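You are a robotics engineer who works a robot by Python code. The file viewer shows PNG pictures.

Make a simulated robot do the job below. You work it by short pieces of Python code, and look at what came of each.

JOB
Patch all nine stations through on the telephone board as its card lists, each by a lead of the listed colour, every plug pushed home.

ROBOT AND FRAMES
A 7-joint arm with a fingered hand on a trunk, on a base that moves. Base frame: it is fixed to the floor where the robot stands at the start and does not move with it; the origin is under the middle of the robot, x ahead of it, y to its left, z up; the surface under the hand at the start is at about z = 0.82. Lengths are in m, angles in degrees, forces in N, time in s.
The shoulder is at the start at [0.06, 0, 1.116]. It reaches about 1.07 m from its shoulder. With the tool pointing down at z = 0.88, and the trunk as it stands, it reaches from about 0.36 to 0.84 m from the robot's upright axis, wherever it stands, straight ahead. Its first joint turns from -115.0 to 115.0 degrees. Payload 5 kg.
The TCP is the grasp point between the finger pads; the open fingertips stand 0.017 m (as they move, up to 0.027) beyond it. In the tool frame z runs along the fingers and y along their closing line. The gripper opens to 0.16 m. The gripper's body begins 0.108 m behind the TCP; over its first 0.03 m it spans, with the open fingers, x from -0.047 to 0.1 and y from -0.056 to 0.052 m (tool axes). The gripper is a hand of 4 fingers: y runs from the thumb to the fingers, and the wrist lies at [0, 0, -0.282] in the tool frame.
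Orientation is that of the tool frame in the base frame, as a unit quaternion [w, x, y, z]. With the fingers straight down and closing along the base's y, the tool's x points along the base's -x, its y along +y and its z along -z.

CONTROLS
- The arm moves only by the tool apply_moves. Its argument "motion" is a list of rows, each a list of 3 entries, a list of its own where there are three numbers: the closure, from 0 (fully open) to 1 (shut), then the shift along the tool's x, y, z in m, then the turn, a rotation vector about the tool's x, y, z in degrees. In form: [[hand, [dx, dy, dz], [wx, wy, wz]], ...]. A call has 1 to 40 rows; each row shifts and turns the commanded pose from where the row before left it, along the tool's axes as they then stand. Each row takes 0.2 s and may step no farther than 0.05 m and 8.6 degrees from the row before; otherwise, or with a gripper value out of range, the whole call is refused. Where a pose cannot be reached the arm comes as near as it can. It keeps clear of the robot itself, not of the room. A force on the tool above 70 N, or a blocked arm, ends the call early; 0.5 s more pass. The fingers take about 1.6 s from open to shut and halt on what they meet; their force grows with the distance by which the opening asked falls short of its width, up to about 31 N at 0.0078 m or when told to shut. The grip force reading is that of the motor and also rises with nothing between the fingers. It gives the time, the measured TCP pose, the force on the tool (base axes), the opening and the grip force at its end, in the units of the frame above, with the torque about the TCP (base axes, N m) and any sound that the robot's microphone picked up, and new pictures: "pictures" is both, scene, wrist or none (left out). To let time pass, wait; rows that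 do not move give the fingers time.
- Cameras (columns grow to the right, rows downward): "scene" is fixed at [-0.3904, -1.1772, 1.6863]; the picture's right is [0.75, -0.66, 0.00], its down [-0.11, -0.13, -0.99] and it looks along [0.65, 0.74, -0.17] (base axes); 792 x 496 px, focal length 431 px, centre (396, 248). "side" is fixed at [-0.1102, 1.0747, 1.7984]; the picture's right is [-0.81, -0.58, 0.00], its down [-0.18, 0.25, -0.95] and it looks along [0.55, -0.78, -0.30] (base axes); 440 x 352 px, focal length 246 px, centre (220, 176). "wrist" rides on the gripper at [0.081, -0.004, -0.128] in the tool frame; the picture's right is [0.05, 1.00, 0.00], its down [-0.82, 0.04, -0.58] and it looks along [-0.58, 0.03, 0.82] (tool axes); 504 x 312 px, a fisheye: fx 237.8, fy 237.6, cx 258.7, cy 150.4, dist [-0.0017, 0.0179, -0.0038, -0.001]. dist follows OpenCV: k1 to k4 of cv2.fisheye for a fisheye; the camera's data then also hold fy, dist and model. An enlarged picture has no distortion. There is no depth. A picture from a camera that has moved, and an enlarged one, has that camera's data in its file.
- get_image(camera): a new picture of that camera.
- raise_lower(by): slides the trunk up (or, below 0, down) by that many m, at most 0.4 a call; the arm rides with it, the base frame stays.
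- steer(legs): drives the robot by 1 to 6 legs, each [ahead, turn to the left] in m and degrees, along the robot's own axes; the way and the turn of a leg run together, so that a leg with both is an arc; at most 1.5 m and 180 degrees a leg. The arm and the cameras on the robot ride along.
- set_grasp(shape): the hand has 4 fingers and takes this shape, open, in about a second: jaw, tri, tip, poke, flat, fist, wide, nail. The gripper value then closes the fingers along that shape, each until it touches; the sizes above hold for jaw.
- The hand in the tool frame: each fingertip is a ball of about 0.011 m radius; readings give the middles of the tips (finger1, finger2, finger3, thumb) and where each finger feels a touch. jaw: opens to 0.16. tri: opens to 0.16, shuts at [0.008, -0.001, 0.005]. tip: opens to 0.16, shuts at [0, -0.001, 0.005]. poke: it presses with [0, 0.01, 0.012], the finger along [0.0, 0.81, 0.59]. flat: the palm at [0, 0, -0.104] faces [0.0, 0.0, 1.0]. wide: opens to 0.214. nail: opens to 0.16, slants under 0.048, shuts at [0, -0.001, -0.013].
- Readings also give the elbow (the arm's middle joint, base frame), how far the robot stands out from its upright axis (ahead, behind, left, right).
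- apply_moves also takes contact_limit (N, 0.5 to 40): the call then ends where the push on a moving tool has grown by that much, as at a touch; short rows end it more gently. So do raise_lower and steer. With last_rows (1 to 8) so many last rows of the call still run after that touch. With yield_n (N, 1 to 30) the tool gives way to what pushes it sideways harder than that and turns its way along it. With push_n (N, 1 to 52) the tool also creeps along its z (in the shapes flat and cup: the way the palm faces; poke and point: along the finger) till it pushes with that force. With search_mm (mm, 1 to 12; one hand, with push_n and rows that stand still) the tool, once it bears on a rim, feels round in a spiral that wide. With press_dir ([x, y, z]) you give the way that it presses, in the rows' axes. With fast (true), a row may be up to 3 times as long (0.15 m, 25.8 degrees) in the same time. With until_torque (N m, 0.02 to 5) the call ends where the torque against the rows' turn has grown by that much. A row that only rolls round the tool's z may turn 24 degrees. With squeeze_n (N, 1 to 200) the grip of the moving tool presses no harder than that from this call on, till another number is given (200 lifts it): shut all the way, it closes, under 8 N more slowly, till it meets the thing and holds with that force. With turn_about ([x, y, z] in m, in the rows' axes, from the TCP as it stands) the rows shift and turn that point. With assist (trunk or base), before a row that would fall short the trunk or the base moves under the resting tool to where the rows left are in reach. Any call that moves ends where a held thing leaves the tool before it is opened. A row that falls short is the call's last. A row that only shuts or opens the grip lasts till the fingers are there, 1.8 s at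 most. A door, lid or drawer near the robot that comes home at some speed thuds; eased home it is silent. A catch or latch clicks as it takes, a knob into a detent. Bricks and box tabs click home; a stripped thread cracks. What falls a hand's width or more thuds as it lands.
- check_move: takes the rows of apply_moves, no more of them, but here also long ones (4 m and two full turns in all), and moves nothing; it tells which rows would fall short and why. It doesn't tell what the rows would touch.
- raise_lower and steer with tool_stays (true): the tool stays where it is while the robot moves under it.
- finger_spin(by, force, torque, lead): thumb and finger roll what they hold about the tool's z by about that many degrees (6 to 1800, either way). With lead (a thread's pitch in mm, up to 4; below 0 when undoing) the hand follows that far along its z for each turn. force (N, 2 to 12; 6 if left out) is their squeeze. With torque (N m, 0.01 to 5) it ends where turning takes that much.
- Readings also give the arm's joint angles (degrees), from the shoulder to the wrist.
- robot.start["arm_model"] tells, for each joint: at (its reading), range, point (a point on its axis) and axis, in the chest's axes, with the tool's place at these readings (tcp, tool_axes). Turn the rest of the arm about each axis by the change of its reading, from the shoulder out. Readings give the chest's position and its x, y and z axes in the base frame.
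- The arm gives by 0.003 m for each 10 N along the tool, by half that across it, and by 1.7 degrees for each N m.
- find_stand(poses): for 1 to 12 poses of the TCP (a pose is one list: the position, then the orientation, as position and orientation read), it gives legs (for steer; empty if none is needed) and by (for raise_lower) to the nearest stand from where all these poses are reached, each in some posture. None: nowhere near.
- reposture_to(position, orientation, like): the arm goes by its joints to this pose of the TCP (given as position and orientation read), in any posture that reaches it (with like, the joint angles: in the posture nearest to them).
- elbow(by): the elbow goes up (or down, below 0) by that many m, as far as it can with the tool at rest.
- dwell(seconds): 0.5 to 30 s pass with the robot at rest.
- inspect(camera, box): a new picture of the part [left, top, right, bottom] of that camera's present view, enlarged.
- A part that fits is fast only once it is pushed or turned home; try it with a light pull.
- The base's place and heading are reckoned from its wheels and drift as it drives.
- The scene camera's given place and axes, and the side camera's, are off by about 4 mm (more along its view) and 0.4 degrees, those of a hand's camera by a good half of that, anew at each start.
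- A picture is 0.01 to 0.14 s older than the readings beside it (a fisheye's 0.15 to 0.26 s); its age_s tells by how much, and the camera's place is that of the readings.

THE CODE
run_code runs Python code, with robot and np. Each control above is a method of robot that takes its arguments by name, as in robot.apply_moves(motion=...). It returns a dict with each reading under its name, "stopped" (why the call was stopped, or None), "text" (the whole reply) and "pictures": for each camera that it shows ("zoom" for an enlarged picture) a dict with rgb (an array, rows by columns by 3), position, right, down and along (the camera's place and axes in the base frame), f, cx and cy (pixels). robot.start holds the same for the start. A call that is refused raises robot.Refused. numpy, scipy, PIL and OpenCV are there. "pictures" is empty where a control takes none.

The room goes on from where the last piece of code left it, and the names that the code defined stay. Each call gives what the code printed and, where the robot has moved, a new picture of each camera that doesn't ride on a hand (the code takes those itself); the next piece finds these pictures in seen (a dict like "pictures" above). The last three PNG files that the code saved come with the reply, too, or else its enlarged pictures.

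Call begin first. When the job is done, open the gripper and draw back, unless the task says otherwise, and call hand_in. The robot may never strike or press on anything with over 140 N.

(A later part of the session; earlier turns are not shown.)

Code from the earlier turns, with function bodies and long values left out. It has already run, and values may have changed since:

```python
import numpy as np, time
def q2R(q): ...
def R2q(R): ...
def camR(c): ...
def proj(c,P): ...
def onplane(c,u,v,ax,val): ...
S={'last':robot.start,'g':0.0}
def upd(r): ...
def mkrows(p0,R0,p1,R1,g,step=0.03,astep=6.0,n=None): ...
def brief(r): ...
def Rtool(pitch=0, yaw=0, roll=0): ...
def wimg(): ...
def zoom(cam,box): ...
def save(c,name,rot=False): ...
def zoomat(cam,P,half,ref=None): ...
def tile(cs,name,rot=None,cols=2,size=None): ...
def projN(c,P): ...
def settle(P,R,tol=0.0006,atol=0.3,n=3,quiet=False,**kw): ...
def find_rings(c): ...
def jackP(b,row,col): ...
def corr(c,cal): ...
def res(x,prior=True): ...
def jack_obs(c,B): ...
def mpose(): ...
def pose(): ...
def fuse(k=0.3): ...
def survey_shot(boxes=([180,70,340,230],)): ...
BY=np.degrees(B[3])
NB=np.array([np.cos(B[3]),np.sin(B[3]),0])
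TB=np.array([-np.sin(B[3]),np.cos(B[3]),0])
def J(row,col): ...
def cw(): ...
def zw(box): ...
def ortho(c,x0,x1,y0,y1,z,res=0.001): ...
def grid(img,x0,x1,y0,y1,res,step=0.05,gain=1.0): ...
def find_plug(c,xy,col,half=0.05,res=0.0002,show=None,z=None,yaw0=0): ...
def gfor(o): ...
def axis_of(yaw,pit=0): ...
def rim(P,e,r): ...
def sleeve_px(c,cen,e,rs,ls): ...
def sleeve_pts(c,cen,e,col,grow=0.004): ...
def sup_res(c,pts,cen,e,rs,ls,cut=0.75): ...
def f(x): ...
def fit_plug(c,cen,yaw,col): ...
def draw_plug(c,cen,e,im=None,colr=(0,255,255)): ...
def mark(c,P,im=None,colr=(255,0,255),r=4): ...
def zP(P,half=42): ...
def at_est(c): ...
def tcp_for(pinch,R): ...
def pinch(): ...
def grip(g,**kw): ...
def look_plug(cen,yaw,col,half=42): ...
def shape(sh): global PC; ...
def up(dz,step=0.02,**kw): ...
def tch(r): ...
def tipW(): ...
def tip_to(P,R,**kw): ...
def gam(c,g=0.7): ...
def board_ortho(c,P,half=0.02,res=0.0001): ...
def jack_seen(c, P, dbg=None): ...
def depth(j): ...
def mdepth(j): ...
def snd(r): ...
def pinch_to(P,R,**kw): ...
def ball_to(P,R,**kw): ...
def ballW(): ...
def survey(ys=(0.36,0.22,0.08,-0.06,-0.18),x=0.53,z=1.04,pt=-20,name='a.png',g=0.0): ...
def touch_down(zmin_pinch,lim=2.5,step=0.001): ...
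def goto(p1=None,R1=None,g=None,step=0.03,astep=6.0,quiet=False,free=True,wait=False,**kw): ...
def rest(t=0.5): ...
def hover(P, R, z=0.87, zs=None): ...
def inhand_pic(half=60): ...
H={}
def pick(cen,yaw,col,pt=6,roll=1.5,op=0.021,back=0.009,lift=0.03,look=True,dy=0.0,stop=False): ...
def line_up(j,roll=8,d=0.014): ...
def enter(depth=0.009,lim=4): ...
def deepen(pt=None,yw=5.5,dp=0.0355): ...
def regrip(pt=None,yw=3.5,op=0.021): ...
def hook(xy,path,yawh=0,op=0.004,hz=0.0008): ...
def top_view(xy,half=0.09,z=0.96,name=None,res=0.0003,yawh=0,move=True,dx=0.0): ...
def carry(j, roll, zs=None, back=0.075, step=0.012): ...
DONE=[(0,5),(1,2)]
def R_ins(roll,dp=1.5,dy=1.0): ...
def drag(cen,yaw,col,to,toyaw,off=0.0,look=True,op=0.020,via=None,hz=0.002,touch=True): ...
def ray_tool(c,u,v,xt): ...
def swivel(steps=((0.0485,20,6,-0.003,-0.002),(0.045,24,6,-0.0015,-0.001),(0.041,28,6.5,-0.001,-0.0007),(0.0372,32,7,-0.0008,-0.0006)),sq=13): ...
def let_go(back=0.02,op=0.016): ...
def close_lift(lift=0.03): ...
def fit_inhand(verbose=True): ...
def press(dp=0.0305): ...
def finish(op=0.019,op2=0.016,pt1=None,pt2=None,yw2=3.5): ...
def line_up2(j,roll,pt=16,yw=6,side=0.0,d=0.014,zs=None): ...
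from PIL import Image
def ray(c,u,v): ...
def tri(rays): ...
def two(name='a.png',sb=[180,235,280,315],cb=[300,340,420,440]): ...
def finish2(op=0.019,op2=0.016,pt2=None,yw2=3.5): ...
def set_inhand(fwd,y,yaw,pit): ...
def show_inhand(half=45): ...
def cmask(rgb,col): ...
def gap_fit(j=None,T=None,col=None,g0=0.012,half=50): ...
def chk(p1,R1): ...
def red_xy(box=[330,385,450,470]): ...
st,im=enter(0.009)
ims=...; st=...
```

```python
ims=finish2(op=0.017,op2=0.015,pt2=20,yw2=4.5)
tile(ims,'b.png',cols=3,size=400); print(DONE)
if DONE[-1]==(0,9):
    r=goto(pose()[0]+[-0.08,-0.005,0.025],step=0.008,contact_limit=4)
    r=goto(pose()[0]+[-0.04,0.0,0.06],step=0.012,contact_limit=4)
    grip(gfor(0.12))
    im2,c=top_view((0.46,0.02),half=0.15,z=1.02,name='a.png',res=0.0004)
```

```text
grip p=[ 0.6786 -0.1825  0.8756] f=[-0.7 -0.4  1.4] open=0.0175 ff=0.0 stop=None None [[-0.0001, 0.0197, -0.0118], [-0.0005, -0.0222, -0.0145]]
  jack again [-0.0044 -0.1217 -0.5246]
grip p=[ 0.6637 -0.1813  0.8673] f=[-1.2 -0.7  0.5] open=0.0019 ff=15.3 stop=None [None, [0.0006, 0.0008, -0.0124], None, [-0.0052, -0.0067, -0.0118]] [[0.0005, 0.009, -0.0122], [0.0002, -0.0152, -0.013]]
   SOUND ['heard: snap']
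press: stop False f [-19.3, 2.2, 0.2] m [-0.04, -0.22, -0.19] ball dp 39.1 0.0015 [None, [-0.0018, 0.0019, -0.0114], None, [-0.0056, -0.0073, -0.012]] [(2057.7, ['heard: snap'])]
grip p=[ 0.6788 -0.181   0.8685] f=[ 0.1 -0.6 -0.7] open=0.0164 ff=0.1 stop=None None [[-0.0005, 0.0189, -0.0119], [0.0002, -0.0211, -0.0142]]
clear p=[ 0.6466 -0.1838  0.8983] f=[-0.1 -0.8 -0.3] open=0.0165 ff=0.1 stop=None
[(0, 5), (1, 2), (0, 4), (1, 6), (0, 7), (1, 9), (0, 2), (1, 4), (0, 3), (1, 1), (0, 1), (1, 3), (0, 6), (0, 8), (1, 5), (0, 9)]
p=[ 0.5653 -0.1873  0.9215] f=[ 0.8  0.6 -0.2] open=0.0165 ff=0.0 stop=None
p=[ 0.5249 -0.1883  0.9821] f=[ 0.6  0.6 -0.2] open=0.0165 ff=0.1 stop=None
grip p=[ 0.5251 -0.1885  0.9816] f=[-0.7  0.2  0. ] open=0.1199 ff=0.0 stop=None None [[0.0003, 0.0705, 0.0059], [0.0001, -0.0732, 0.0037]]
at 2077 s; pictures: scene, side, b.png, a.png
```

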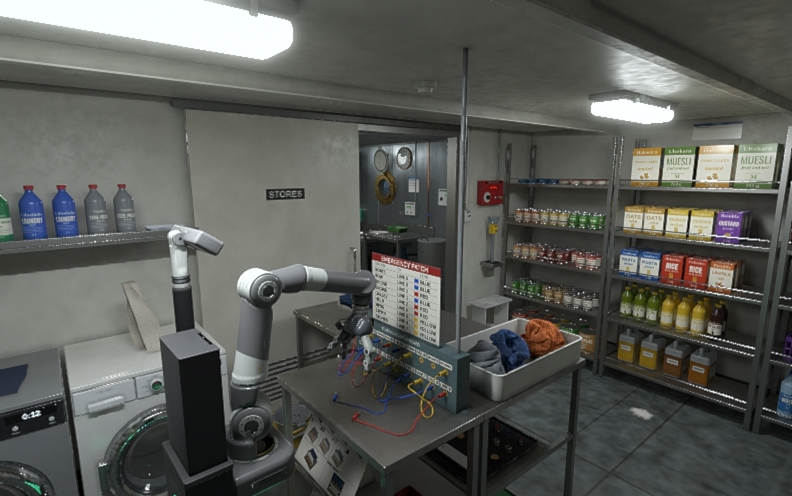

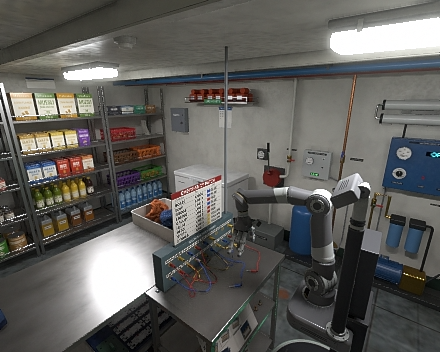

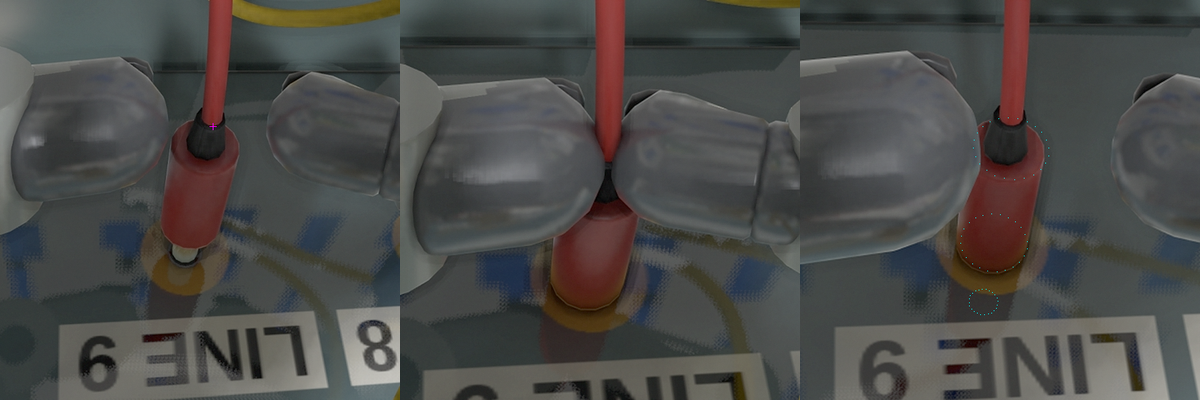

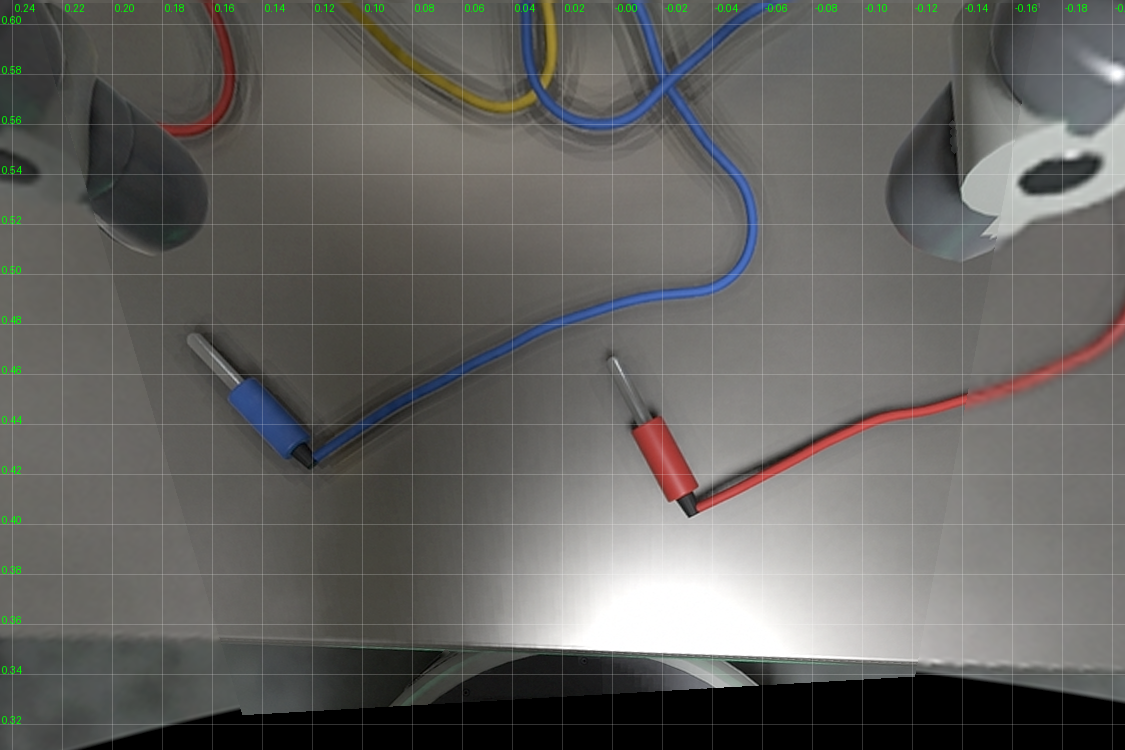

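```python
ims=pick(np.array([0.426,-0.021]),28,'r',pt=7,roll=1.5,op=0.019,back=0.008,lift=0.03)
tile(ims,'a.png',cols=2,size=400)
```

```text
grip p=[0.4601 0.0214 1.0128] f=[0.7 0.5 0.4] open=0.0197 ff=0.0 stop=None None [[-0.0002, 0.018, -0.0124], [0.0004, -0.0241, -0.0135]]
plug [ 0.4248 -0.0227  0.8263] 28.2 1.52
low look [1.9941 0.3084 0.    ] -0.2 0.7
down [ 0.4201 -0.0243  0.8194] [0.7, -0.2, 1.2] [None, None, None, [0.0076, -0.0129, -0.0017]]
grip p=[ 0.4182 -0.0224  0.8187] f=[-1.3  1.2  4.1] open=0.0093 ff=5.5 stop=None [[0.0221, 0.1052, -0.0014], [-0.0007, 0.0053, -0.0112], [-0.0296, 0.1093, 0.0067], [0.0022, -0.0073, -0.0097]] [[0.0003, 0.0135, -0.0124], [0.0, -0.0167, -0.0153]]
lifted p=[ 0.4181 -0.0227  0.8486] f=[0.4 0.  0.5] open=0.0075 ff=4.3 stop=None [None, [-0.0003, 0.0058, -0.0091], None, [0.0004, -0.0068, -0.0105]]
grip p=[ 0.418  -0.0227  0.8484] f=[ 0.1  0.3 -0.8] open=0.0069 ff=18.2 stop=None [None, [0.0002, 0.0057, -0.0102], None, [0.0005, -0.0071, -0.011]] [[-0.0004, 0.0126, -0.0115], [0.0004, -0.0156, -0.0139]]
in hand: fwd 8.0 y -0.6 yaw -0.5 pitch 6.3 rms 1.5
at 2092 s; pictures: scene, side, a.png
```

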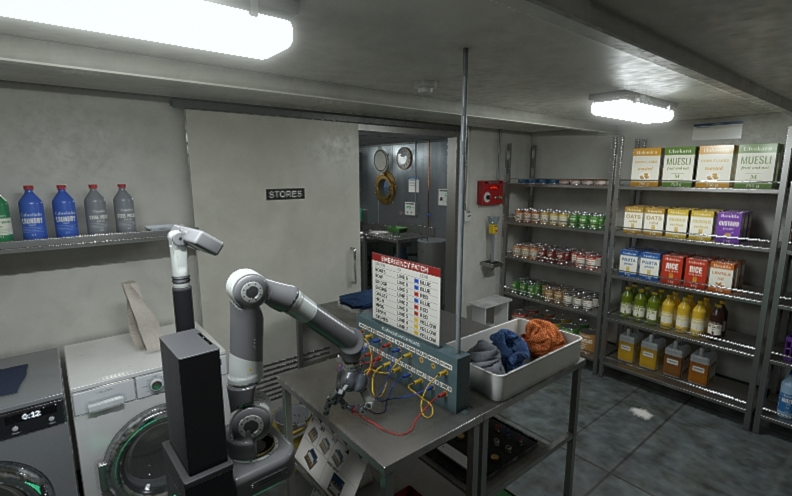

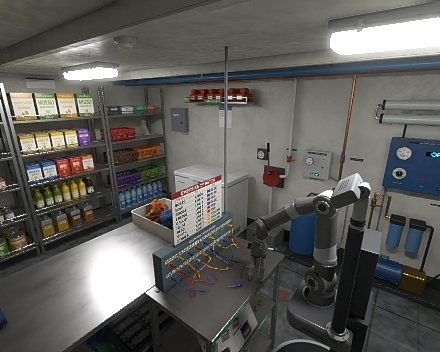

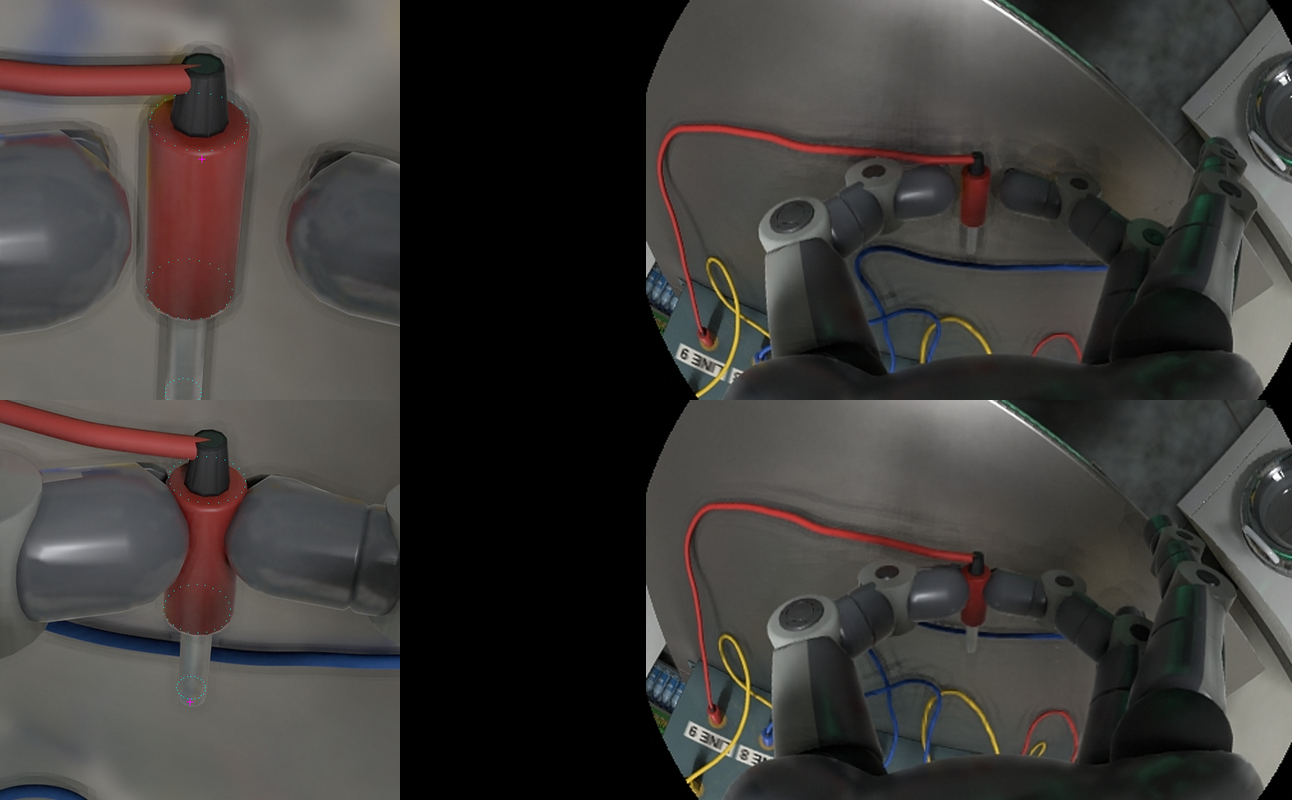

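```python
r=pinch_to([0.43,-0.03,0.92],pose()[1],step=0.01,contact_limit=6,quiet=True)
r=pinch_to([0.58,-0.05,0.977],Rtool(9,BY+2,7),step=0.012,astep=4,contact_limit=6); rest()
im=fit_inhand(); H['prior']=[H['fwd'],H['cen'][1],H['yaw'],H['pit']]; im=fit_inhand()
ims=[im]
if H['rms']<1.5:
    carry((1,7),7); ims+=line_up((1,7),7)
tile(ims,'a.png',cols=2,size=400)
```

```text
p=[ 0.5809 -0.0468  0.9702] f=[ 0.3 -0.3 -0.3] open=0.0065 ff=17.9 stop=None
in hand: fwd 8.9 y -0.6 yaw 0.2 pitch 8.7 rms 1.1
in hand: fwd 9.0 y -0.6 yaw 0.2 pitch 8.8 rms 0.8
in hand: fwd 9.2 y -0.6 yaw 0.1 pitch 8.6 rms 0.4
jack seen [0.0012 0.0324 0.1059] 11.15 87 p=[ 0.6505 -0.0499  0.956 ] f=[-0.6 -0.4 -1.4] open=0.0065 ff=17.9 stop=None [18.7, 18.9, 12.6, 90.4, -15.9, 72.2, -116.9]
at 2107 s; pictures: scene, side, a.png
```

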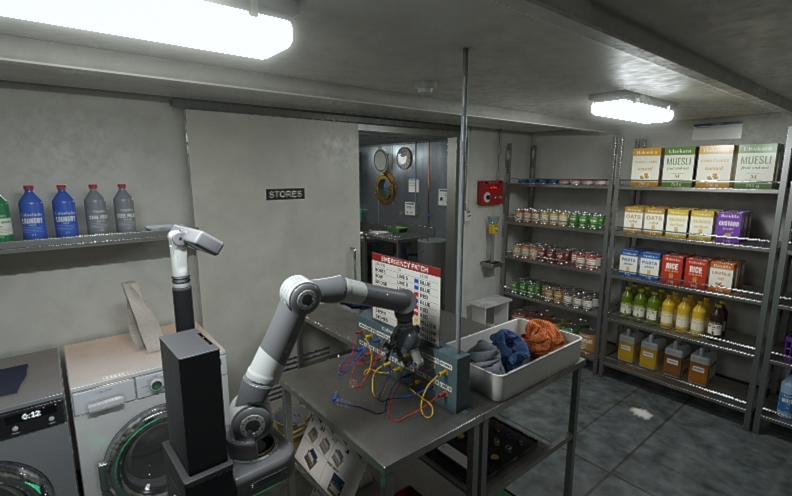

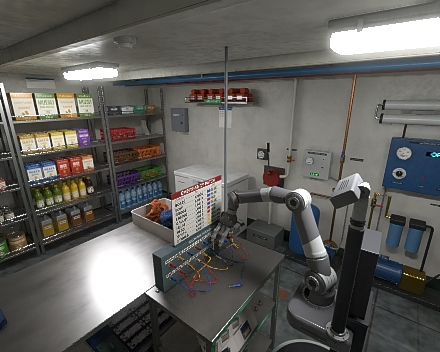

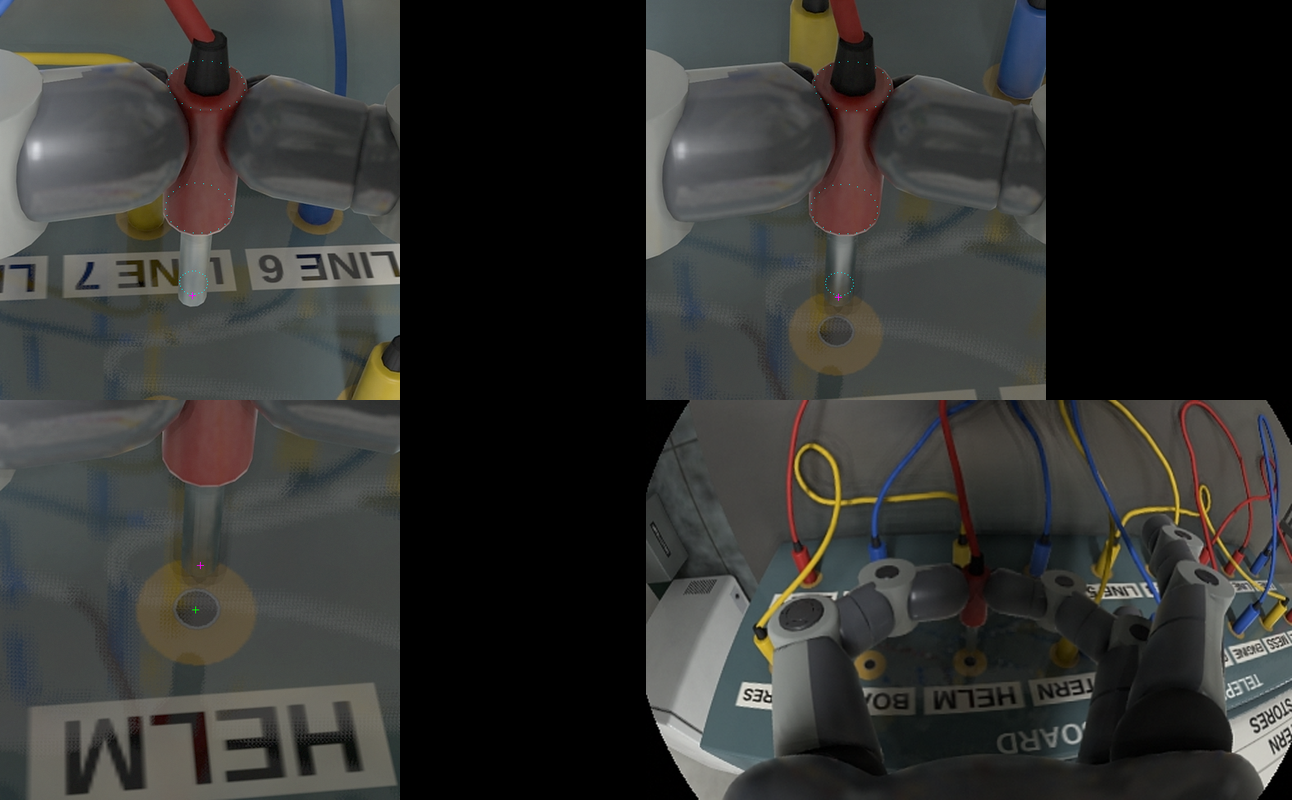

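```python
st,im=enter(0.009); print(tch(S['last']))
ims=[im]
if not st:
    st,a=deepen(dp=max(0.0348,0.027+H['fwd'])); ims+=[a]
    if not st and H['dp']<0.032+H['fwd']: ims+=finish2(op=0.017,op2=0.015)
tile(ims,'a.png',cols=3,size=400); print(DONE[-3:])
```

```text
enter: stop False f [-0.2, -0.9, -0.9] m [-0.02, 0.01, -0.05] depth 10.2
[None, [-0.0005, 0.0056, -0.0108], None, [0.0001, -0.0063, -0.0094]]
deepen: stop False f [-3.4, -1.8, -3.3] m [0.05, 0.05, -0.1] dp 38.2 [None, [0.0008, 0.006, -0.0099], None, [-0.0029, -0.0067, -0.0066]]
grip p=[ 0.6823 -0.0523  0.9592] f=[0.  0.2 0. ] open=0.0185 ff=0.0 stop=None None [[-0.0004, 0.0196, -0.012], [0.0006, -0.0222, -0.0141]]
  jack again [-0.0089 -0.2444  0.2176]
grip p=[ 0.669  -0.048   0.9528] f=[-1.9 -0.2 -1.6] open=0.0034 ff=9.9 stop=None [None, [-0.001, -0.0006, -0.013], None, [-0.0074, -0.0102, -0.0127]] [[0.0003, 0.0094, -0.0114], [-0.0001, -0.0165, -0.0151]]
   SOUND ['heard: snap']
press: stop False f [-23.3, 1.1, -1.3] m [0.02, -0.26, -0.2] ball dp 37.6 0.0012 [None, [-0.0023, 0.001, -0.0119], None, [-0.0055, -0.0091, -0.0126]] [(2126.7, ['heard: snap'])]
grip p=[ 0.6835 -0.0491  0.9529] f=[-0.4 -0.3 -1. ] open=0.0165 ff=0.0 stop=None None [[0.0, 0.0193, -0.0111], [-0.0006, -0.0213, -0.0142]]
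clear p=[ 0.6559 -0.0527  0.9858] f=[-0.7  0.3 -0.7] open=0.0165 ff=0.2 stop=None
[(1, 5), (0, 9), (1, 7)]
at 2133 s; pictures: scene, side, a.png
```

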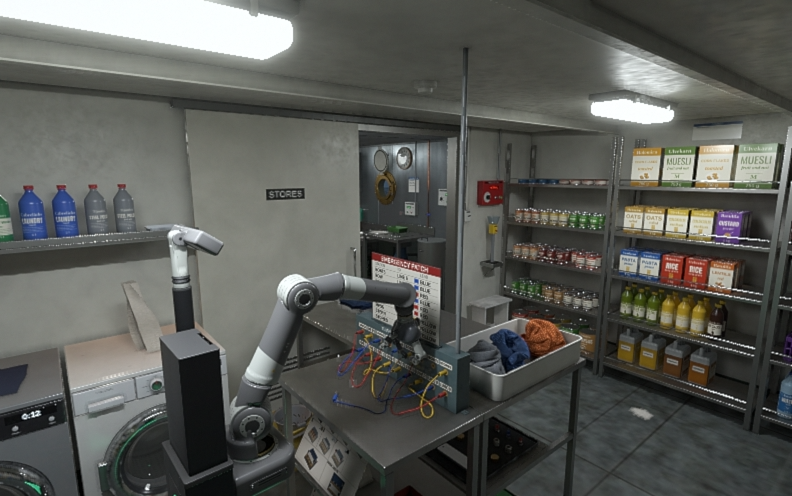

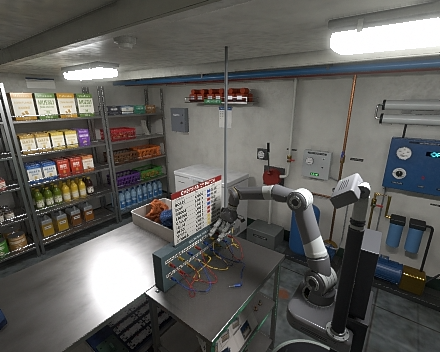

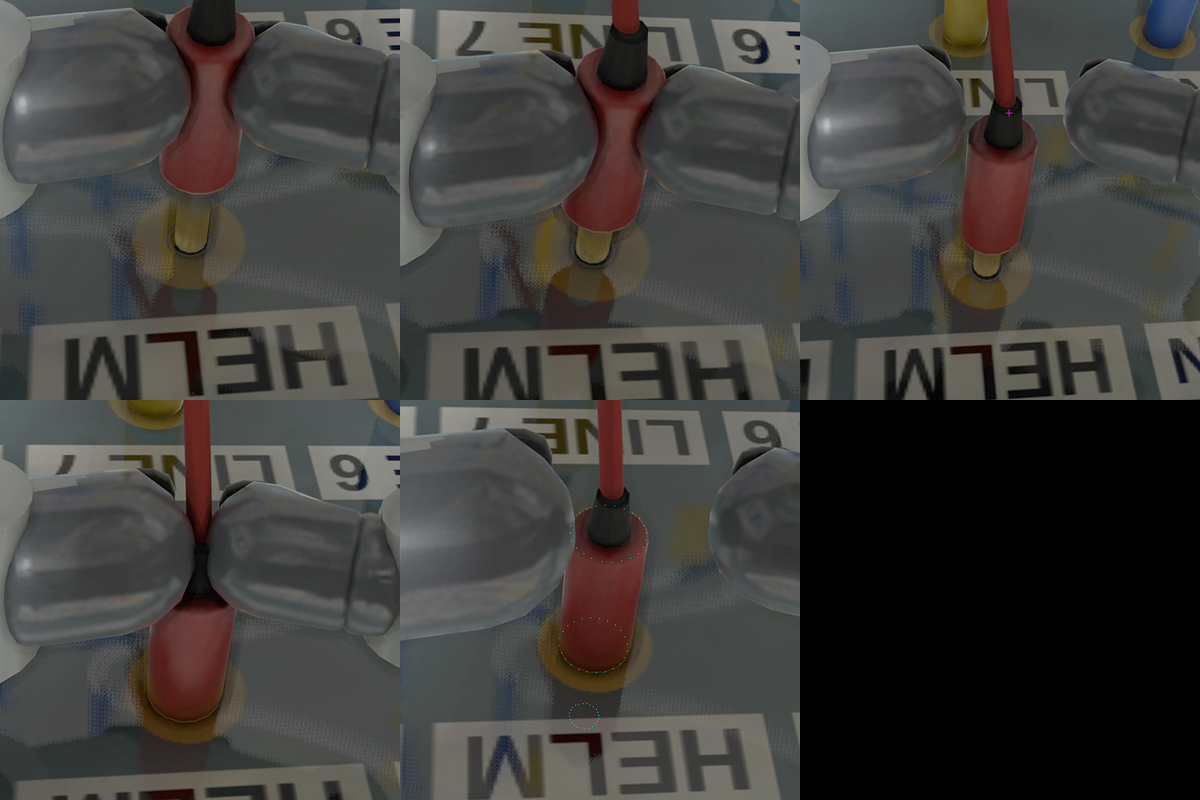

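```python
r=goto(pose()[0]+[-0.07,0.0,0.04],step=0.008,contact_limit=4)
pinch_to([0.47,0.10,1.0],Rtool(0,20,0),quiet=True)
ims=pick(np.array([0.442,0.138]),43,'b',pt=7,roll=1.5,op=0.020,back=0.009,lift=0.03)
tile(ims,'a.png',cols=2,size=400)
```

```text
p=[ 0.5835 -0.0521  1.0244] f=[-0.9 -0.6 -0.1] open=0.0165 ff=0.0 stop=None
grip p=[0.4694 0.1004 0.9944] f=[ 0.  -0.5  0.7] open=0.0192 ff=0.1 stop=None None [[-0.0002, 0.0209, -0.0109], [0.0007, -0.0226, -0.0139]]
plug [0.442  0.1345 0.8263] 43.4 1.24
low look [0.4588 0.4284 0.    ] 0.1 0.7
down [0.4352 0.1305 0.8203] [-0.3, 0.2, 1.9] [None, None, None, [0.0078, -0.0137, -0.0021]]
grip p=[0.4363 0.1298 0.8172] f=[ 0.4 -0.3  1.8] open=0.0101 ff=5.0 stop=None [None, [-0.0003, 0.0053, -0.0096], None, [0.0021, -0.0072, -0.0093]] [[-0.0008, 0.0136, -0.012], [0.0, -0.0172, -0.0149]]
lifted p=[0.4339 0.129  0.8493] f=[-0.9 -0.8  0. ] open=0.0088 ff=5.1 stop=None [None, [-0.0008, 0.0043, -0.0104], None, [0.0004, -0.0083, -0.0107]]
grip p=[0.434  0.1287 0.8481] f=[ 0.1 -0.2 -0.1] open=0.0068 ff=17.5 stop=None [None, [0.0, 0.0053, -0.0104], None, [0.0005, -0.0084, -0.0113]] [[-0.0001, 0.0121, -0.0123], [0.0003, -0.0168, -0.015]]
in hand: fwd 10.8 y -1.0 yaw -0.5 pitch 8.5 rms 1.0
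at 2151 s; pictures: scene, side, a.png
```

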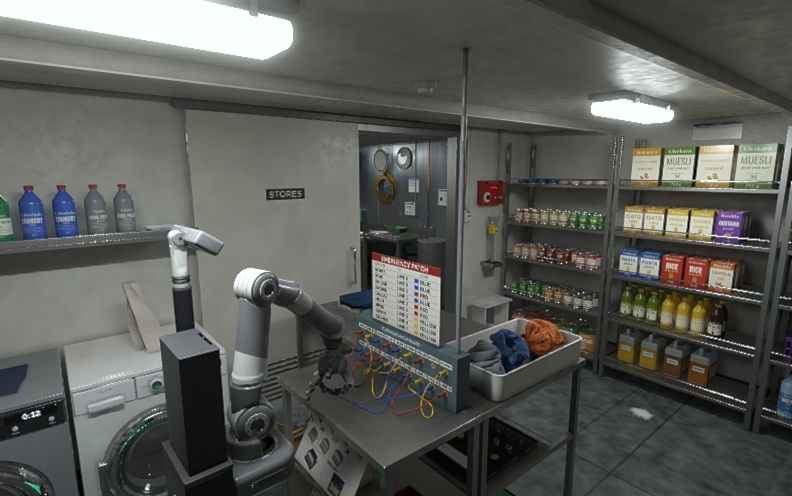

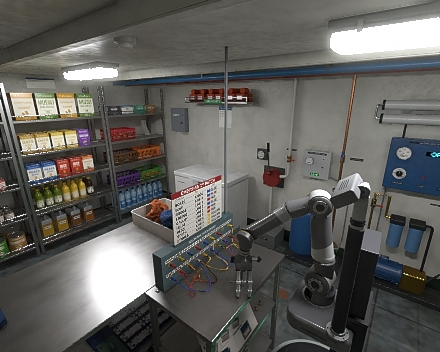

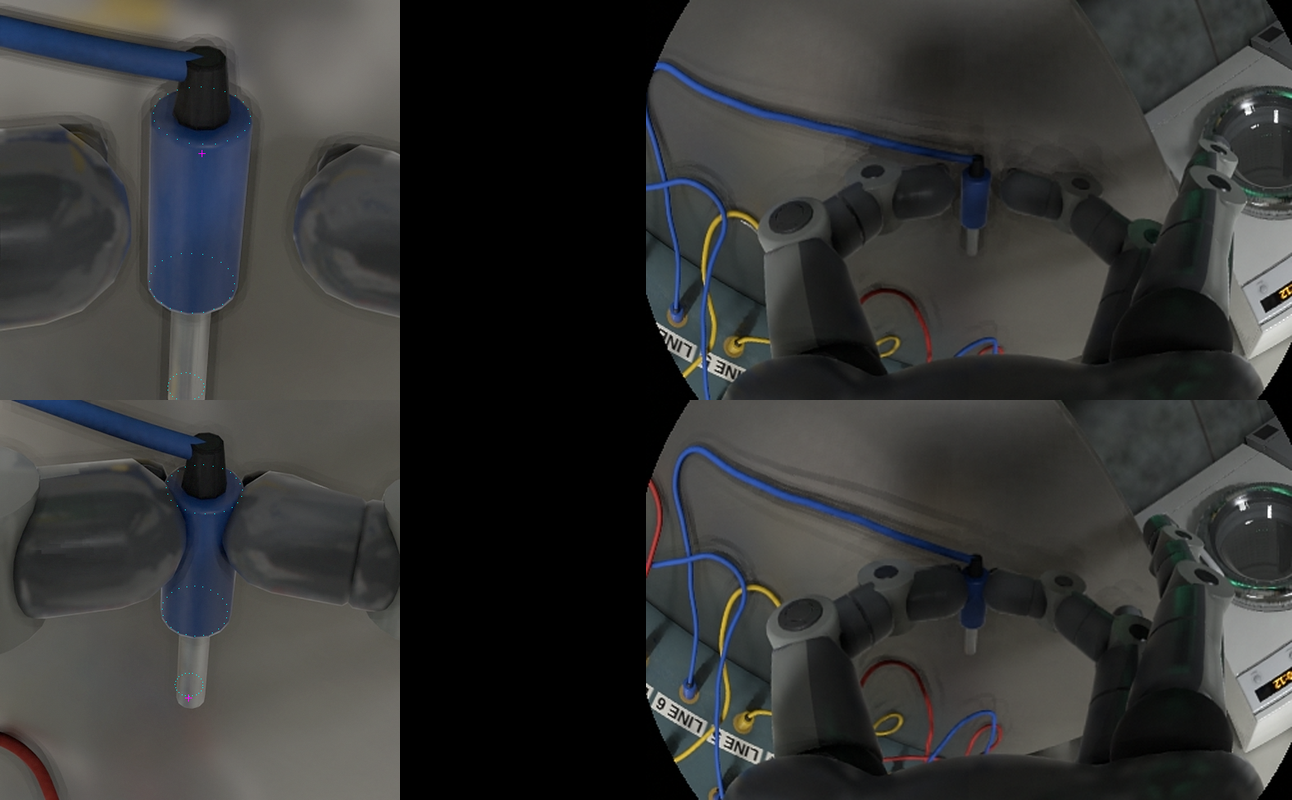

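```python
H['prior']=[H['fwd'],H['cen'][1],H['yaw'],H['pit']]
r=pinch_to([0.44,0.09,0.96],Rtool(7,30,2),step=0.01,astep=3,contact_limit=5,quiet=True)
r=pinch_to([0.46,-0.11,1.0],Rtool(9,5,5),step=0.01,astep=3,contact_limit=5,quiet=True)
r=pinch_to([0.58,-0.116,0.98],Rtool(9,BY+2,5.5),step=0.012,astep=4,contact_limit=5); rest()
im=fit_inhand(); ims=[im,cw()]
if H['rms']<1.5 and not r['stopped']:
    H['prior']=[H['fwd'],H['cen'][1],H['yaw'],H['pit']]
    carry((1,8),6); ims+=line_up((1,8),6)
tile(ims,'a.png',cols=3,size=400)
```

```text
p=[ 0.5819 -0.1152  0.9746] f=[ 0.1 -0.1 -0.2] open=0.0064 ff=18.1 stop=None
in hand: fwd 8.8 y -1.6 yaw -0.4 pitch -25.9 rms 10.0
at 2171 s; pictures: scene, side, a.png
```

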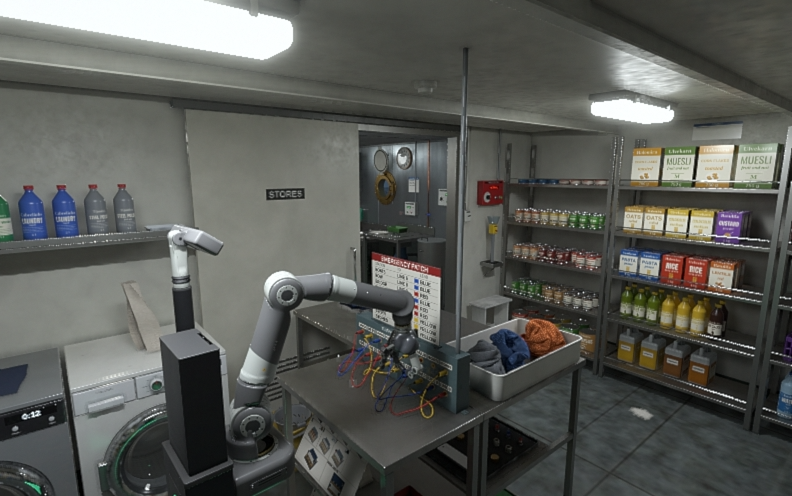

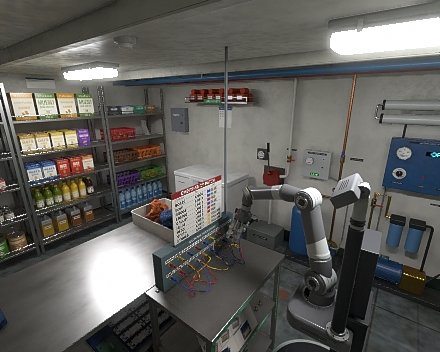

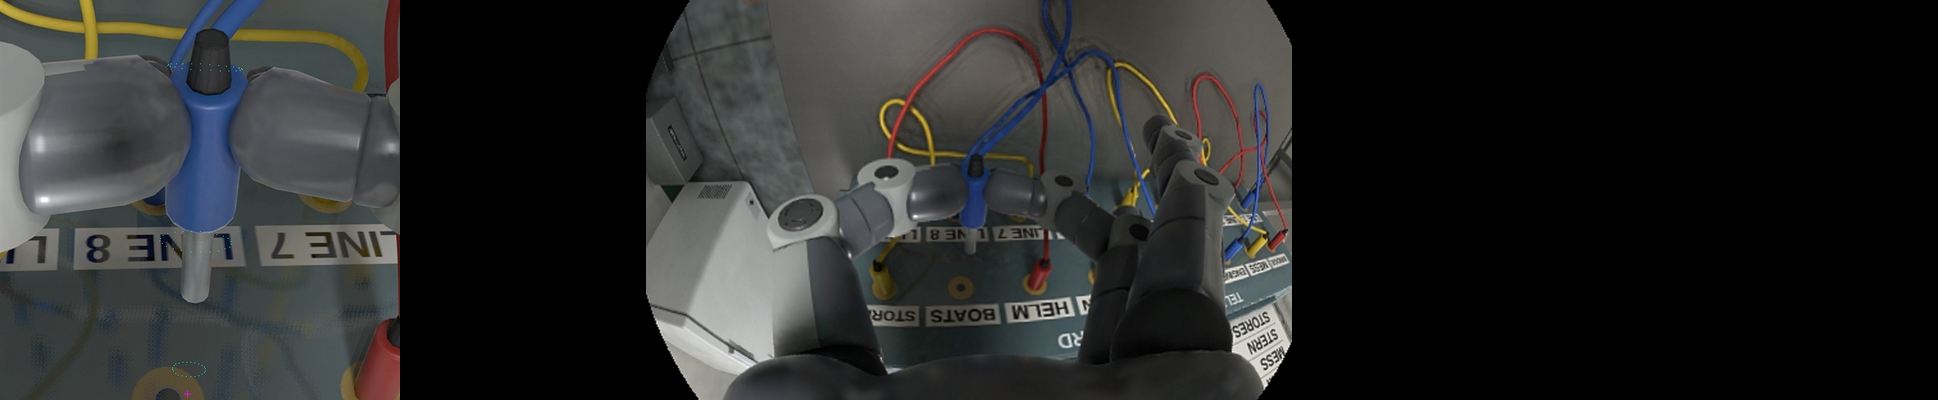

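```python
set_inhand(*H['prior']); print(H['prior'])
im,b=show_inhand(55)
carry((1,8),6); ims=[im]+line_up((1,8),6)
tile(ims,'a.png',cols=2,size=450)
```

```text
[np.float64(0.010796183304828117), np.float64(-0.0010821571727116074), np.float64(-0.5163016117608494), np.float64(8.45389040443693)]
in hand: fwd 7.4 y -1.6 yaw 0.9 pitch -2.6 rms 3.7
jack seen [0.0266 0.7278 1.3901] 11.12 87 p=[ 0.6463 -0.1165  0.9587] f=[0.  0.1 0.6] open=0.0064 ff=18.5 stop=None [19.5, 20.3, 5.6, 87.6, -14.4, 75.7, -127.0]
at 2175 s; pictures: scene, side, a.png
```

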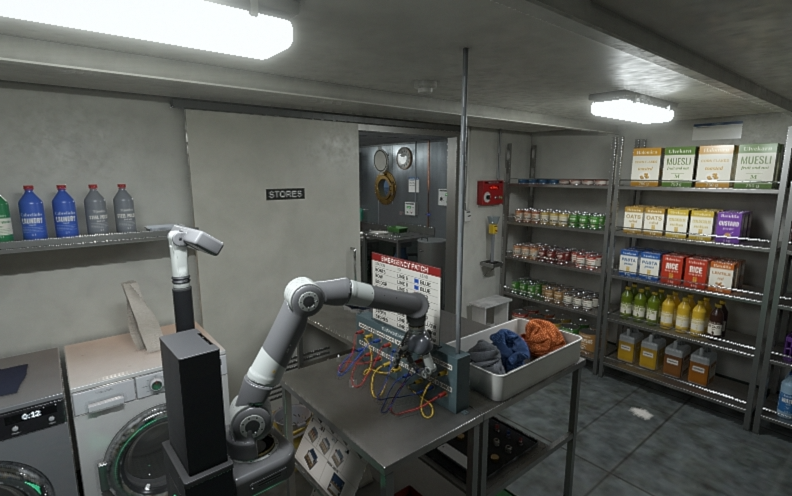

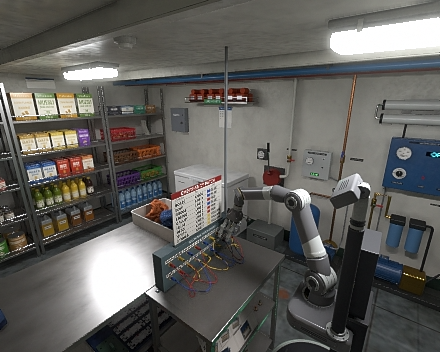

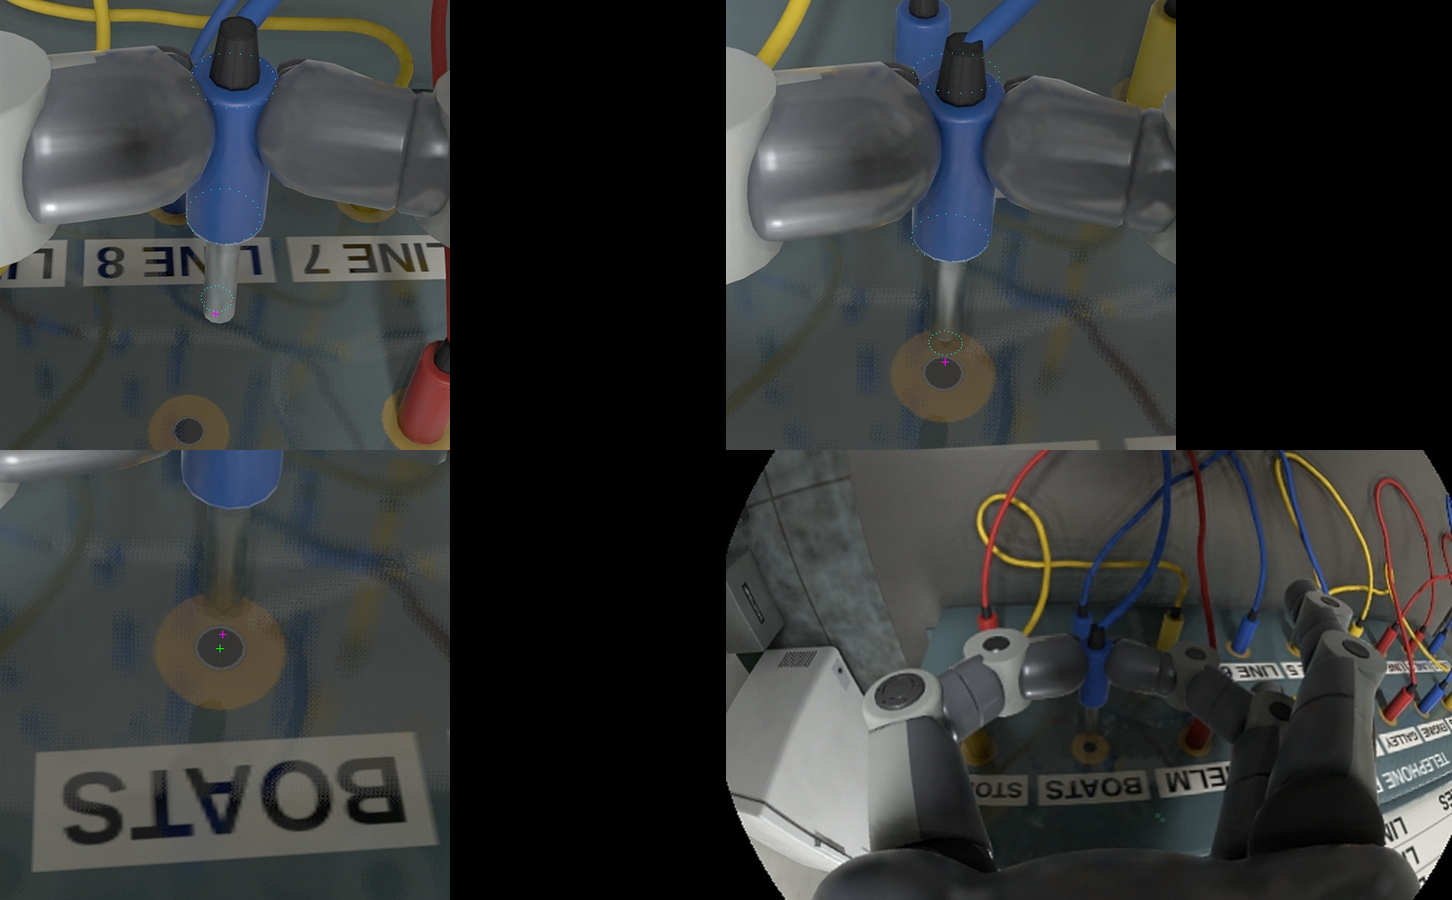

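```python
set_inhand(0.0107,-0.001,-0.1,8.2)
tip_to(H['T']-NB*0.010,pose()[1],step=0.004,quiet=True,wait=True,free=False)
im1,b=show_inhand(40); mark(b,H['T'],im1,(0,255,0))
st,im=enter(0.009); print(tch(S['last']))
ims=[im1,im]
if not st:
    st,a=deepen(dp=max(0.0348,0.027+H['fwd'])); ims+=[a,cw()]
tile(ims,'a.png',cols=2,size=450)
```

```text
enter: stop True f [-1.7, 0.2, -0.3] m [0.0, -0.02, 0.02] depth 3.1
[None, [-0.0003, 0.0049, -0.0096], None, [-0.0004, -0.0074, -0.0114]]
at 2180 s; pictures: scene, side, a.png
```

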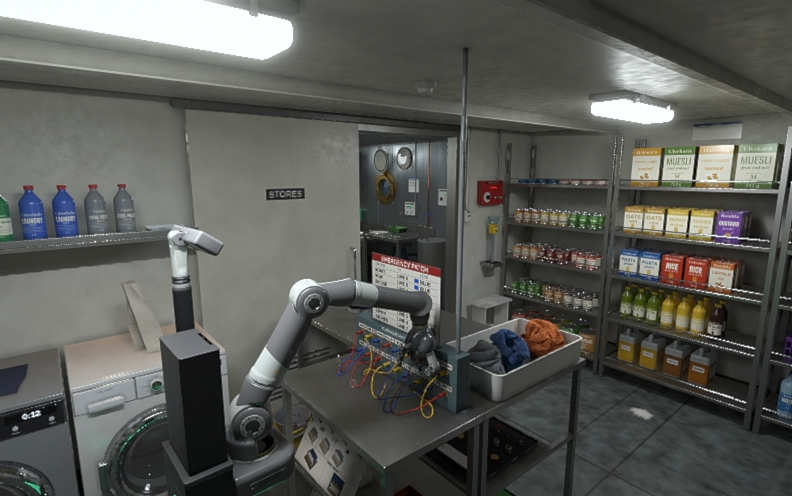

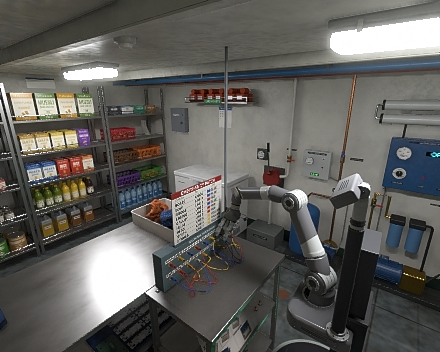

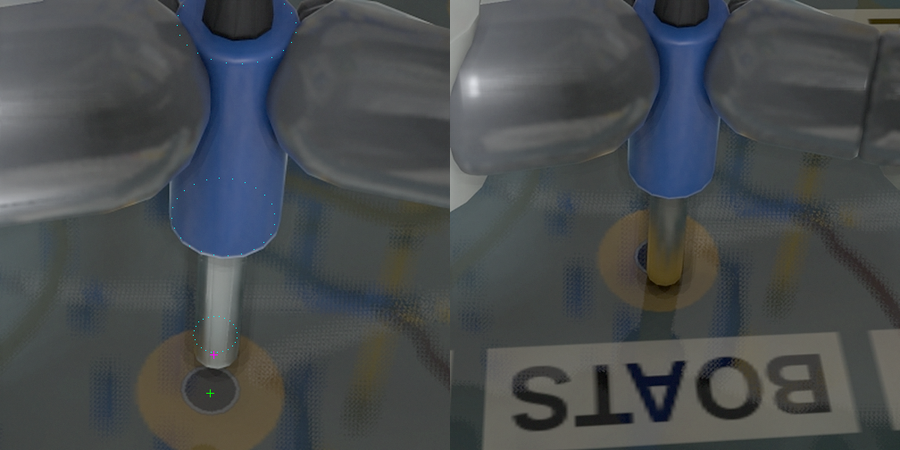

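```python
goto(pose()[0]-NB*0.005,step=0.002,quiet=True,free=False); rest()
set_inhand(0.0090,-0.001,0.6,5.8)
R=R_ins(6)
H['T']=H['T']-TB*0.0004-np.array([0,0,0.0003])
tip_to(H['T']-NB*0.004,R,step=0.003,quiet=True,wait=True,free=False)
c=at_est(zP(tipW()+NB*0.003,36))
try:
    Jq,rad,n=jack_seen(c,J(1,8)); print('jack',(Jq-J(1,8))*1000,(H['T']-J(1,8))*1000,rad,n)
except Exception as ex: print(ex)
im=mark(c,tipW(),Image.fromarray(gam(c)['rgb']).copy()); mark(c,H['T'],im,(0,255,0))
im1,b=show_inhand(50)
tile([im,im1],'a.png',cols=2,size=700)
```

```text
jack [-0.0301 -0.8222 -0.9369] [0.012  0.3281 1.3901] 0.01126891312011865 89
at 2183 s; pictures: scene, side, a.png
```

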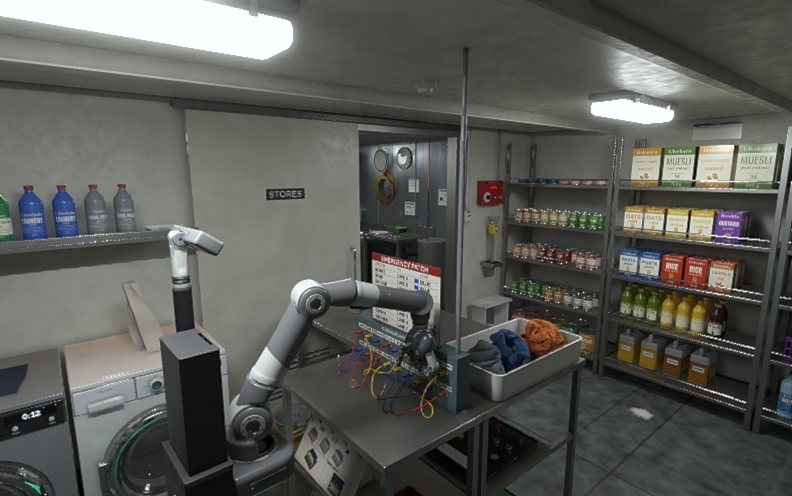

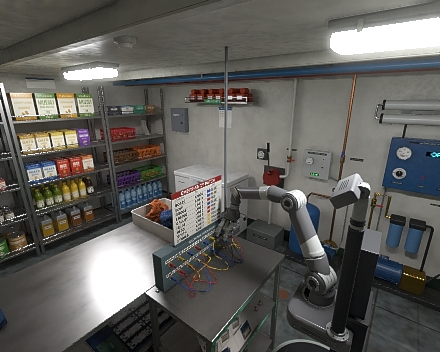

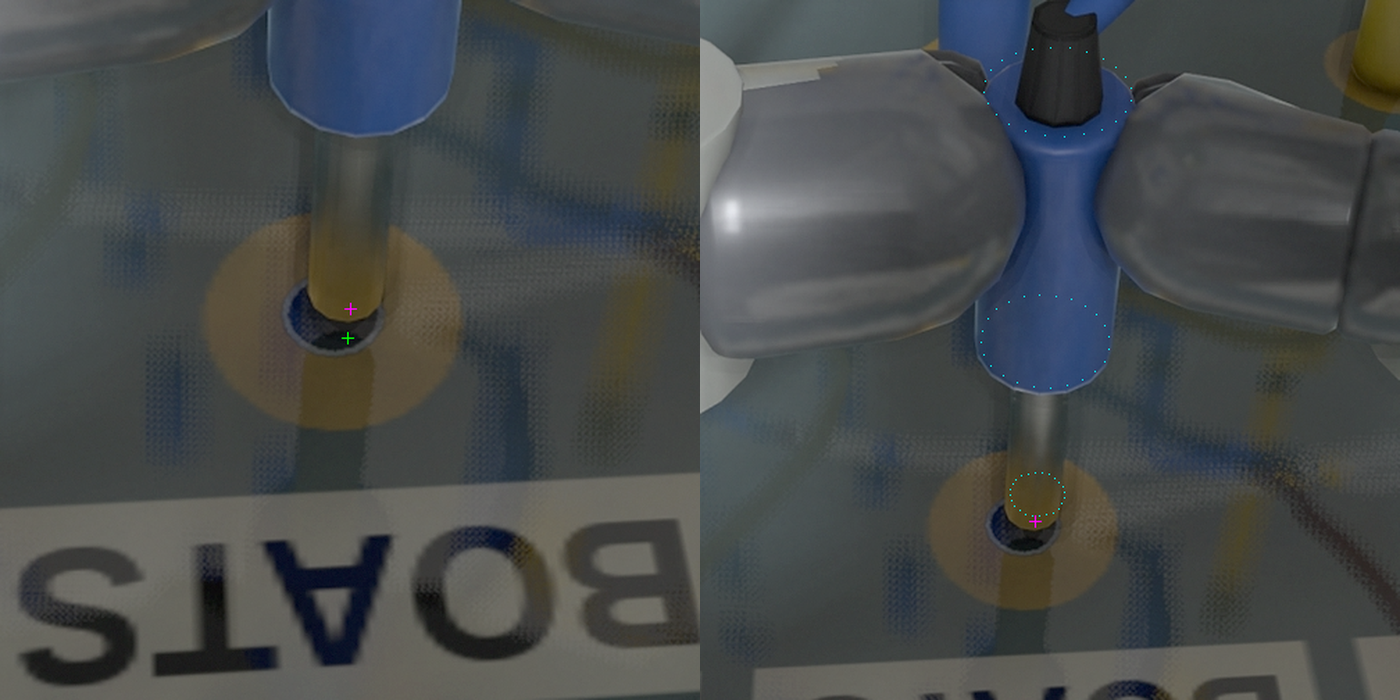

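```python
H['T']=H['T']-TB*0.0007
st,im=enter(0.008); print(tch(S['last']))
ims=[im]
if not st:
    H['T']=Jq+[0,0,0.0003]; H['fwd']=0.0103
    st,a=deepen(pt=12,dp=0.0372); ims+=[a,cw()]
tile(ims,'a.png',cols=2,size=450)
```

```text
enter: stop False f [-0.7, 0.6, -0.3] m [-0.01, 0.01, -0.03] depth 9.3
[None, [0.0008, 0.0049, -0.0099], None, [0.001, -0.0071, -0.0108]]
deepen: stop False f [-4.1, -0.9, -1.4] m [-0.03, 0.05, -0.1] dp 37.1 [None, [0.0008, 0.005, -0.0102], None, [-0.0015, -0.0069, -0.0088]]
at 2190 s; pictures: scene, side, a.png
```

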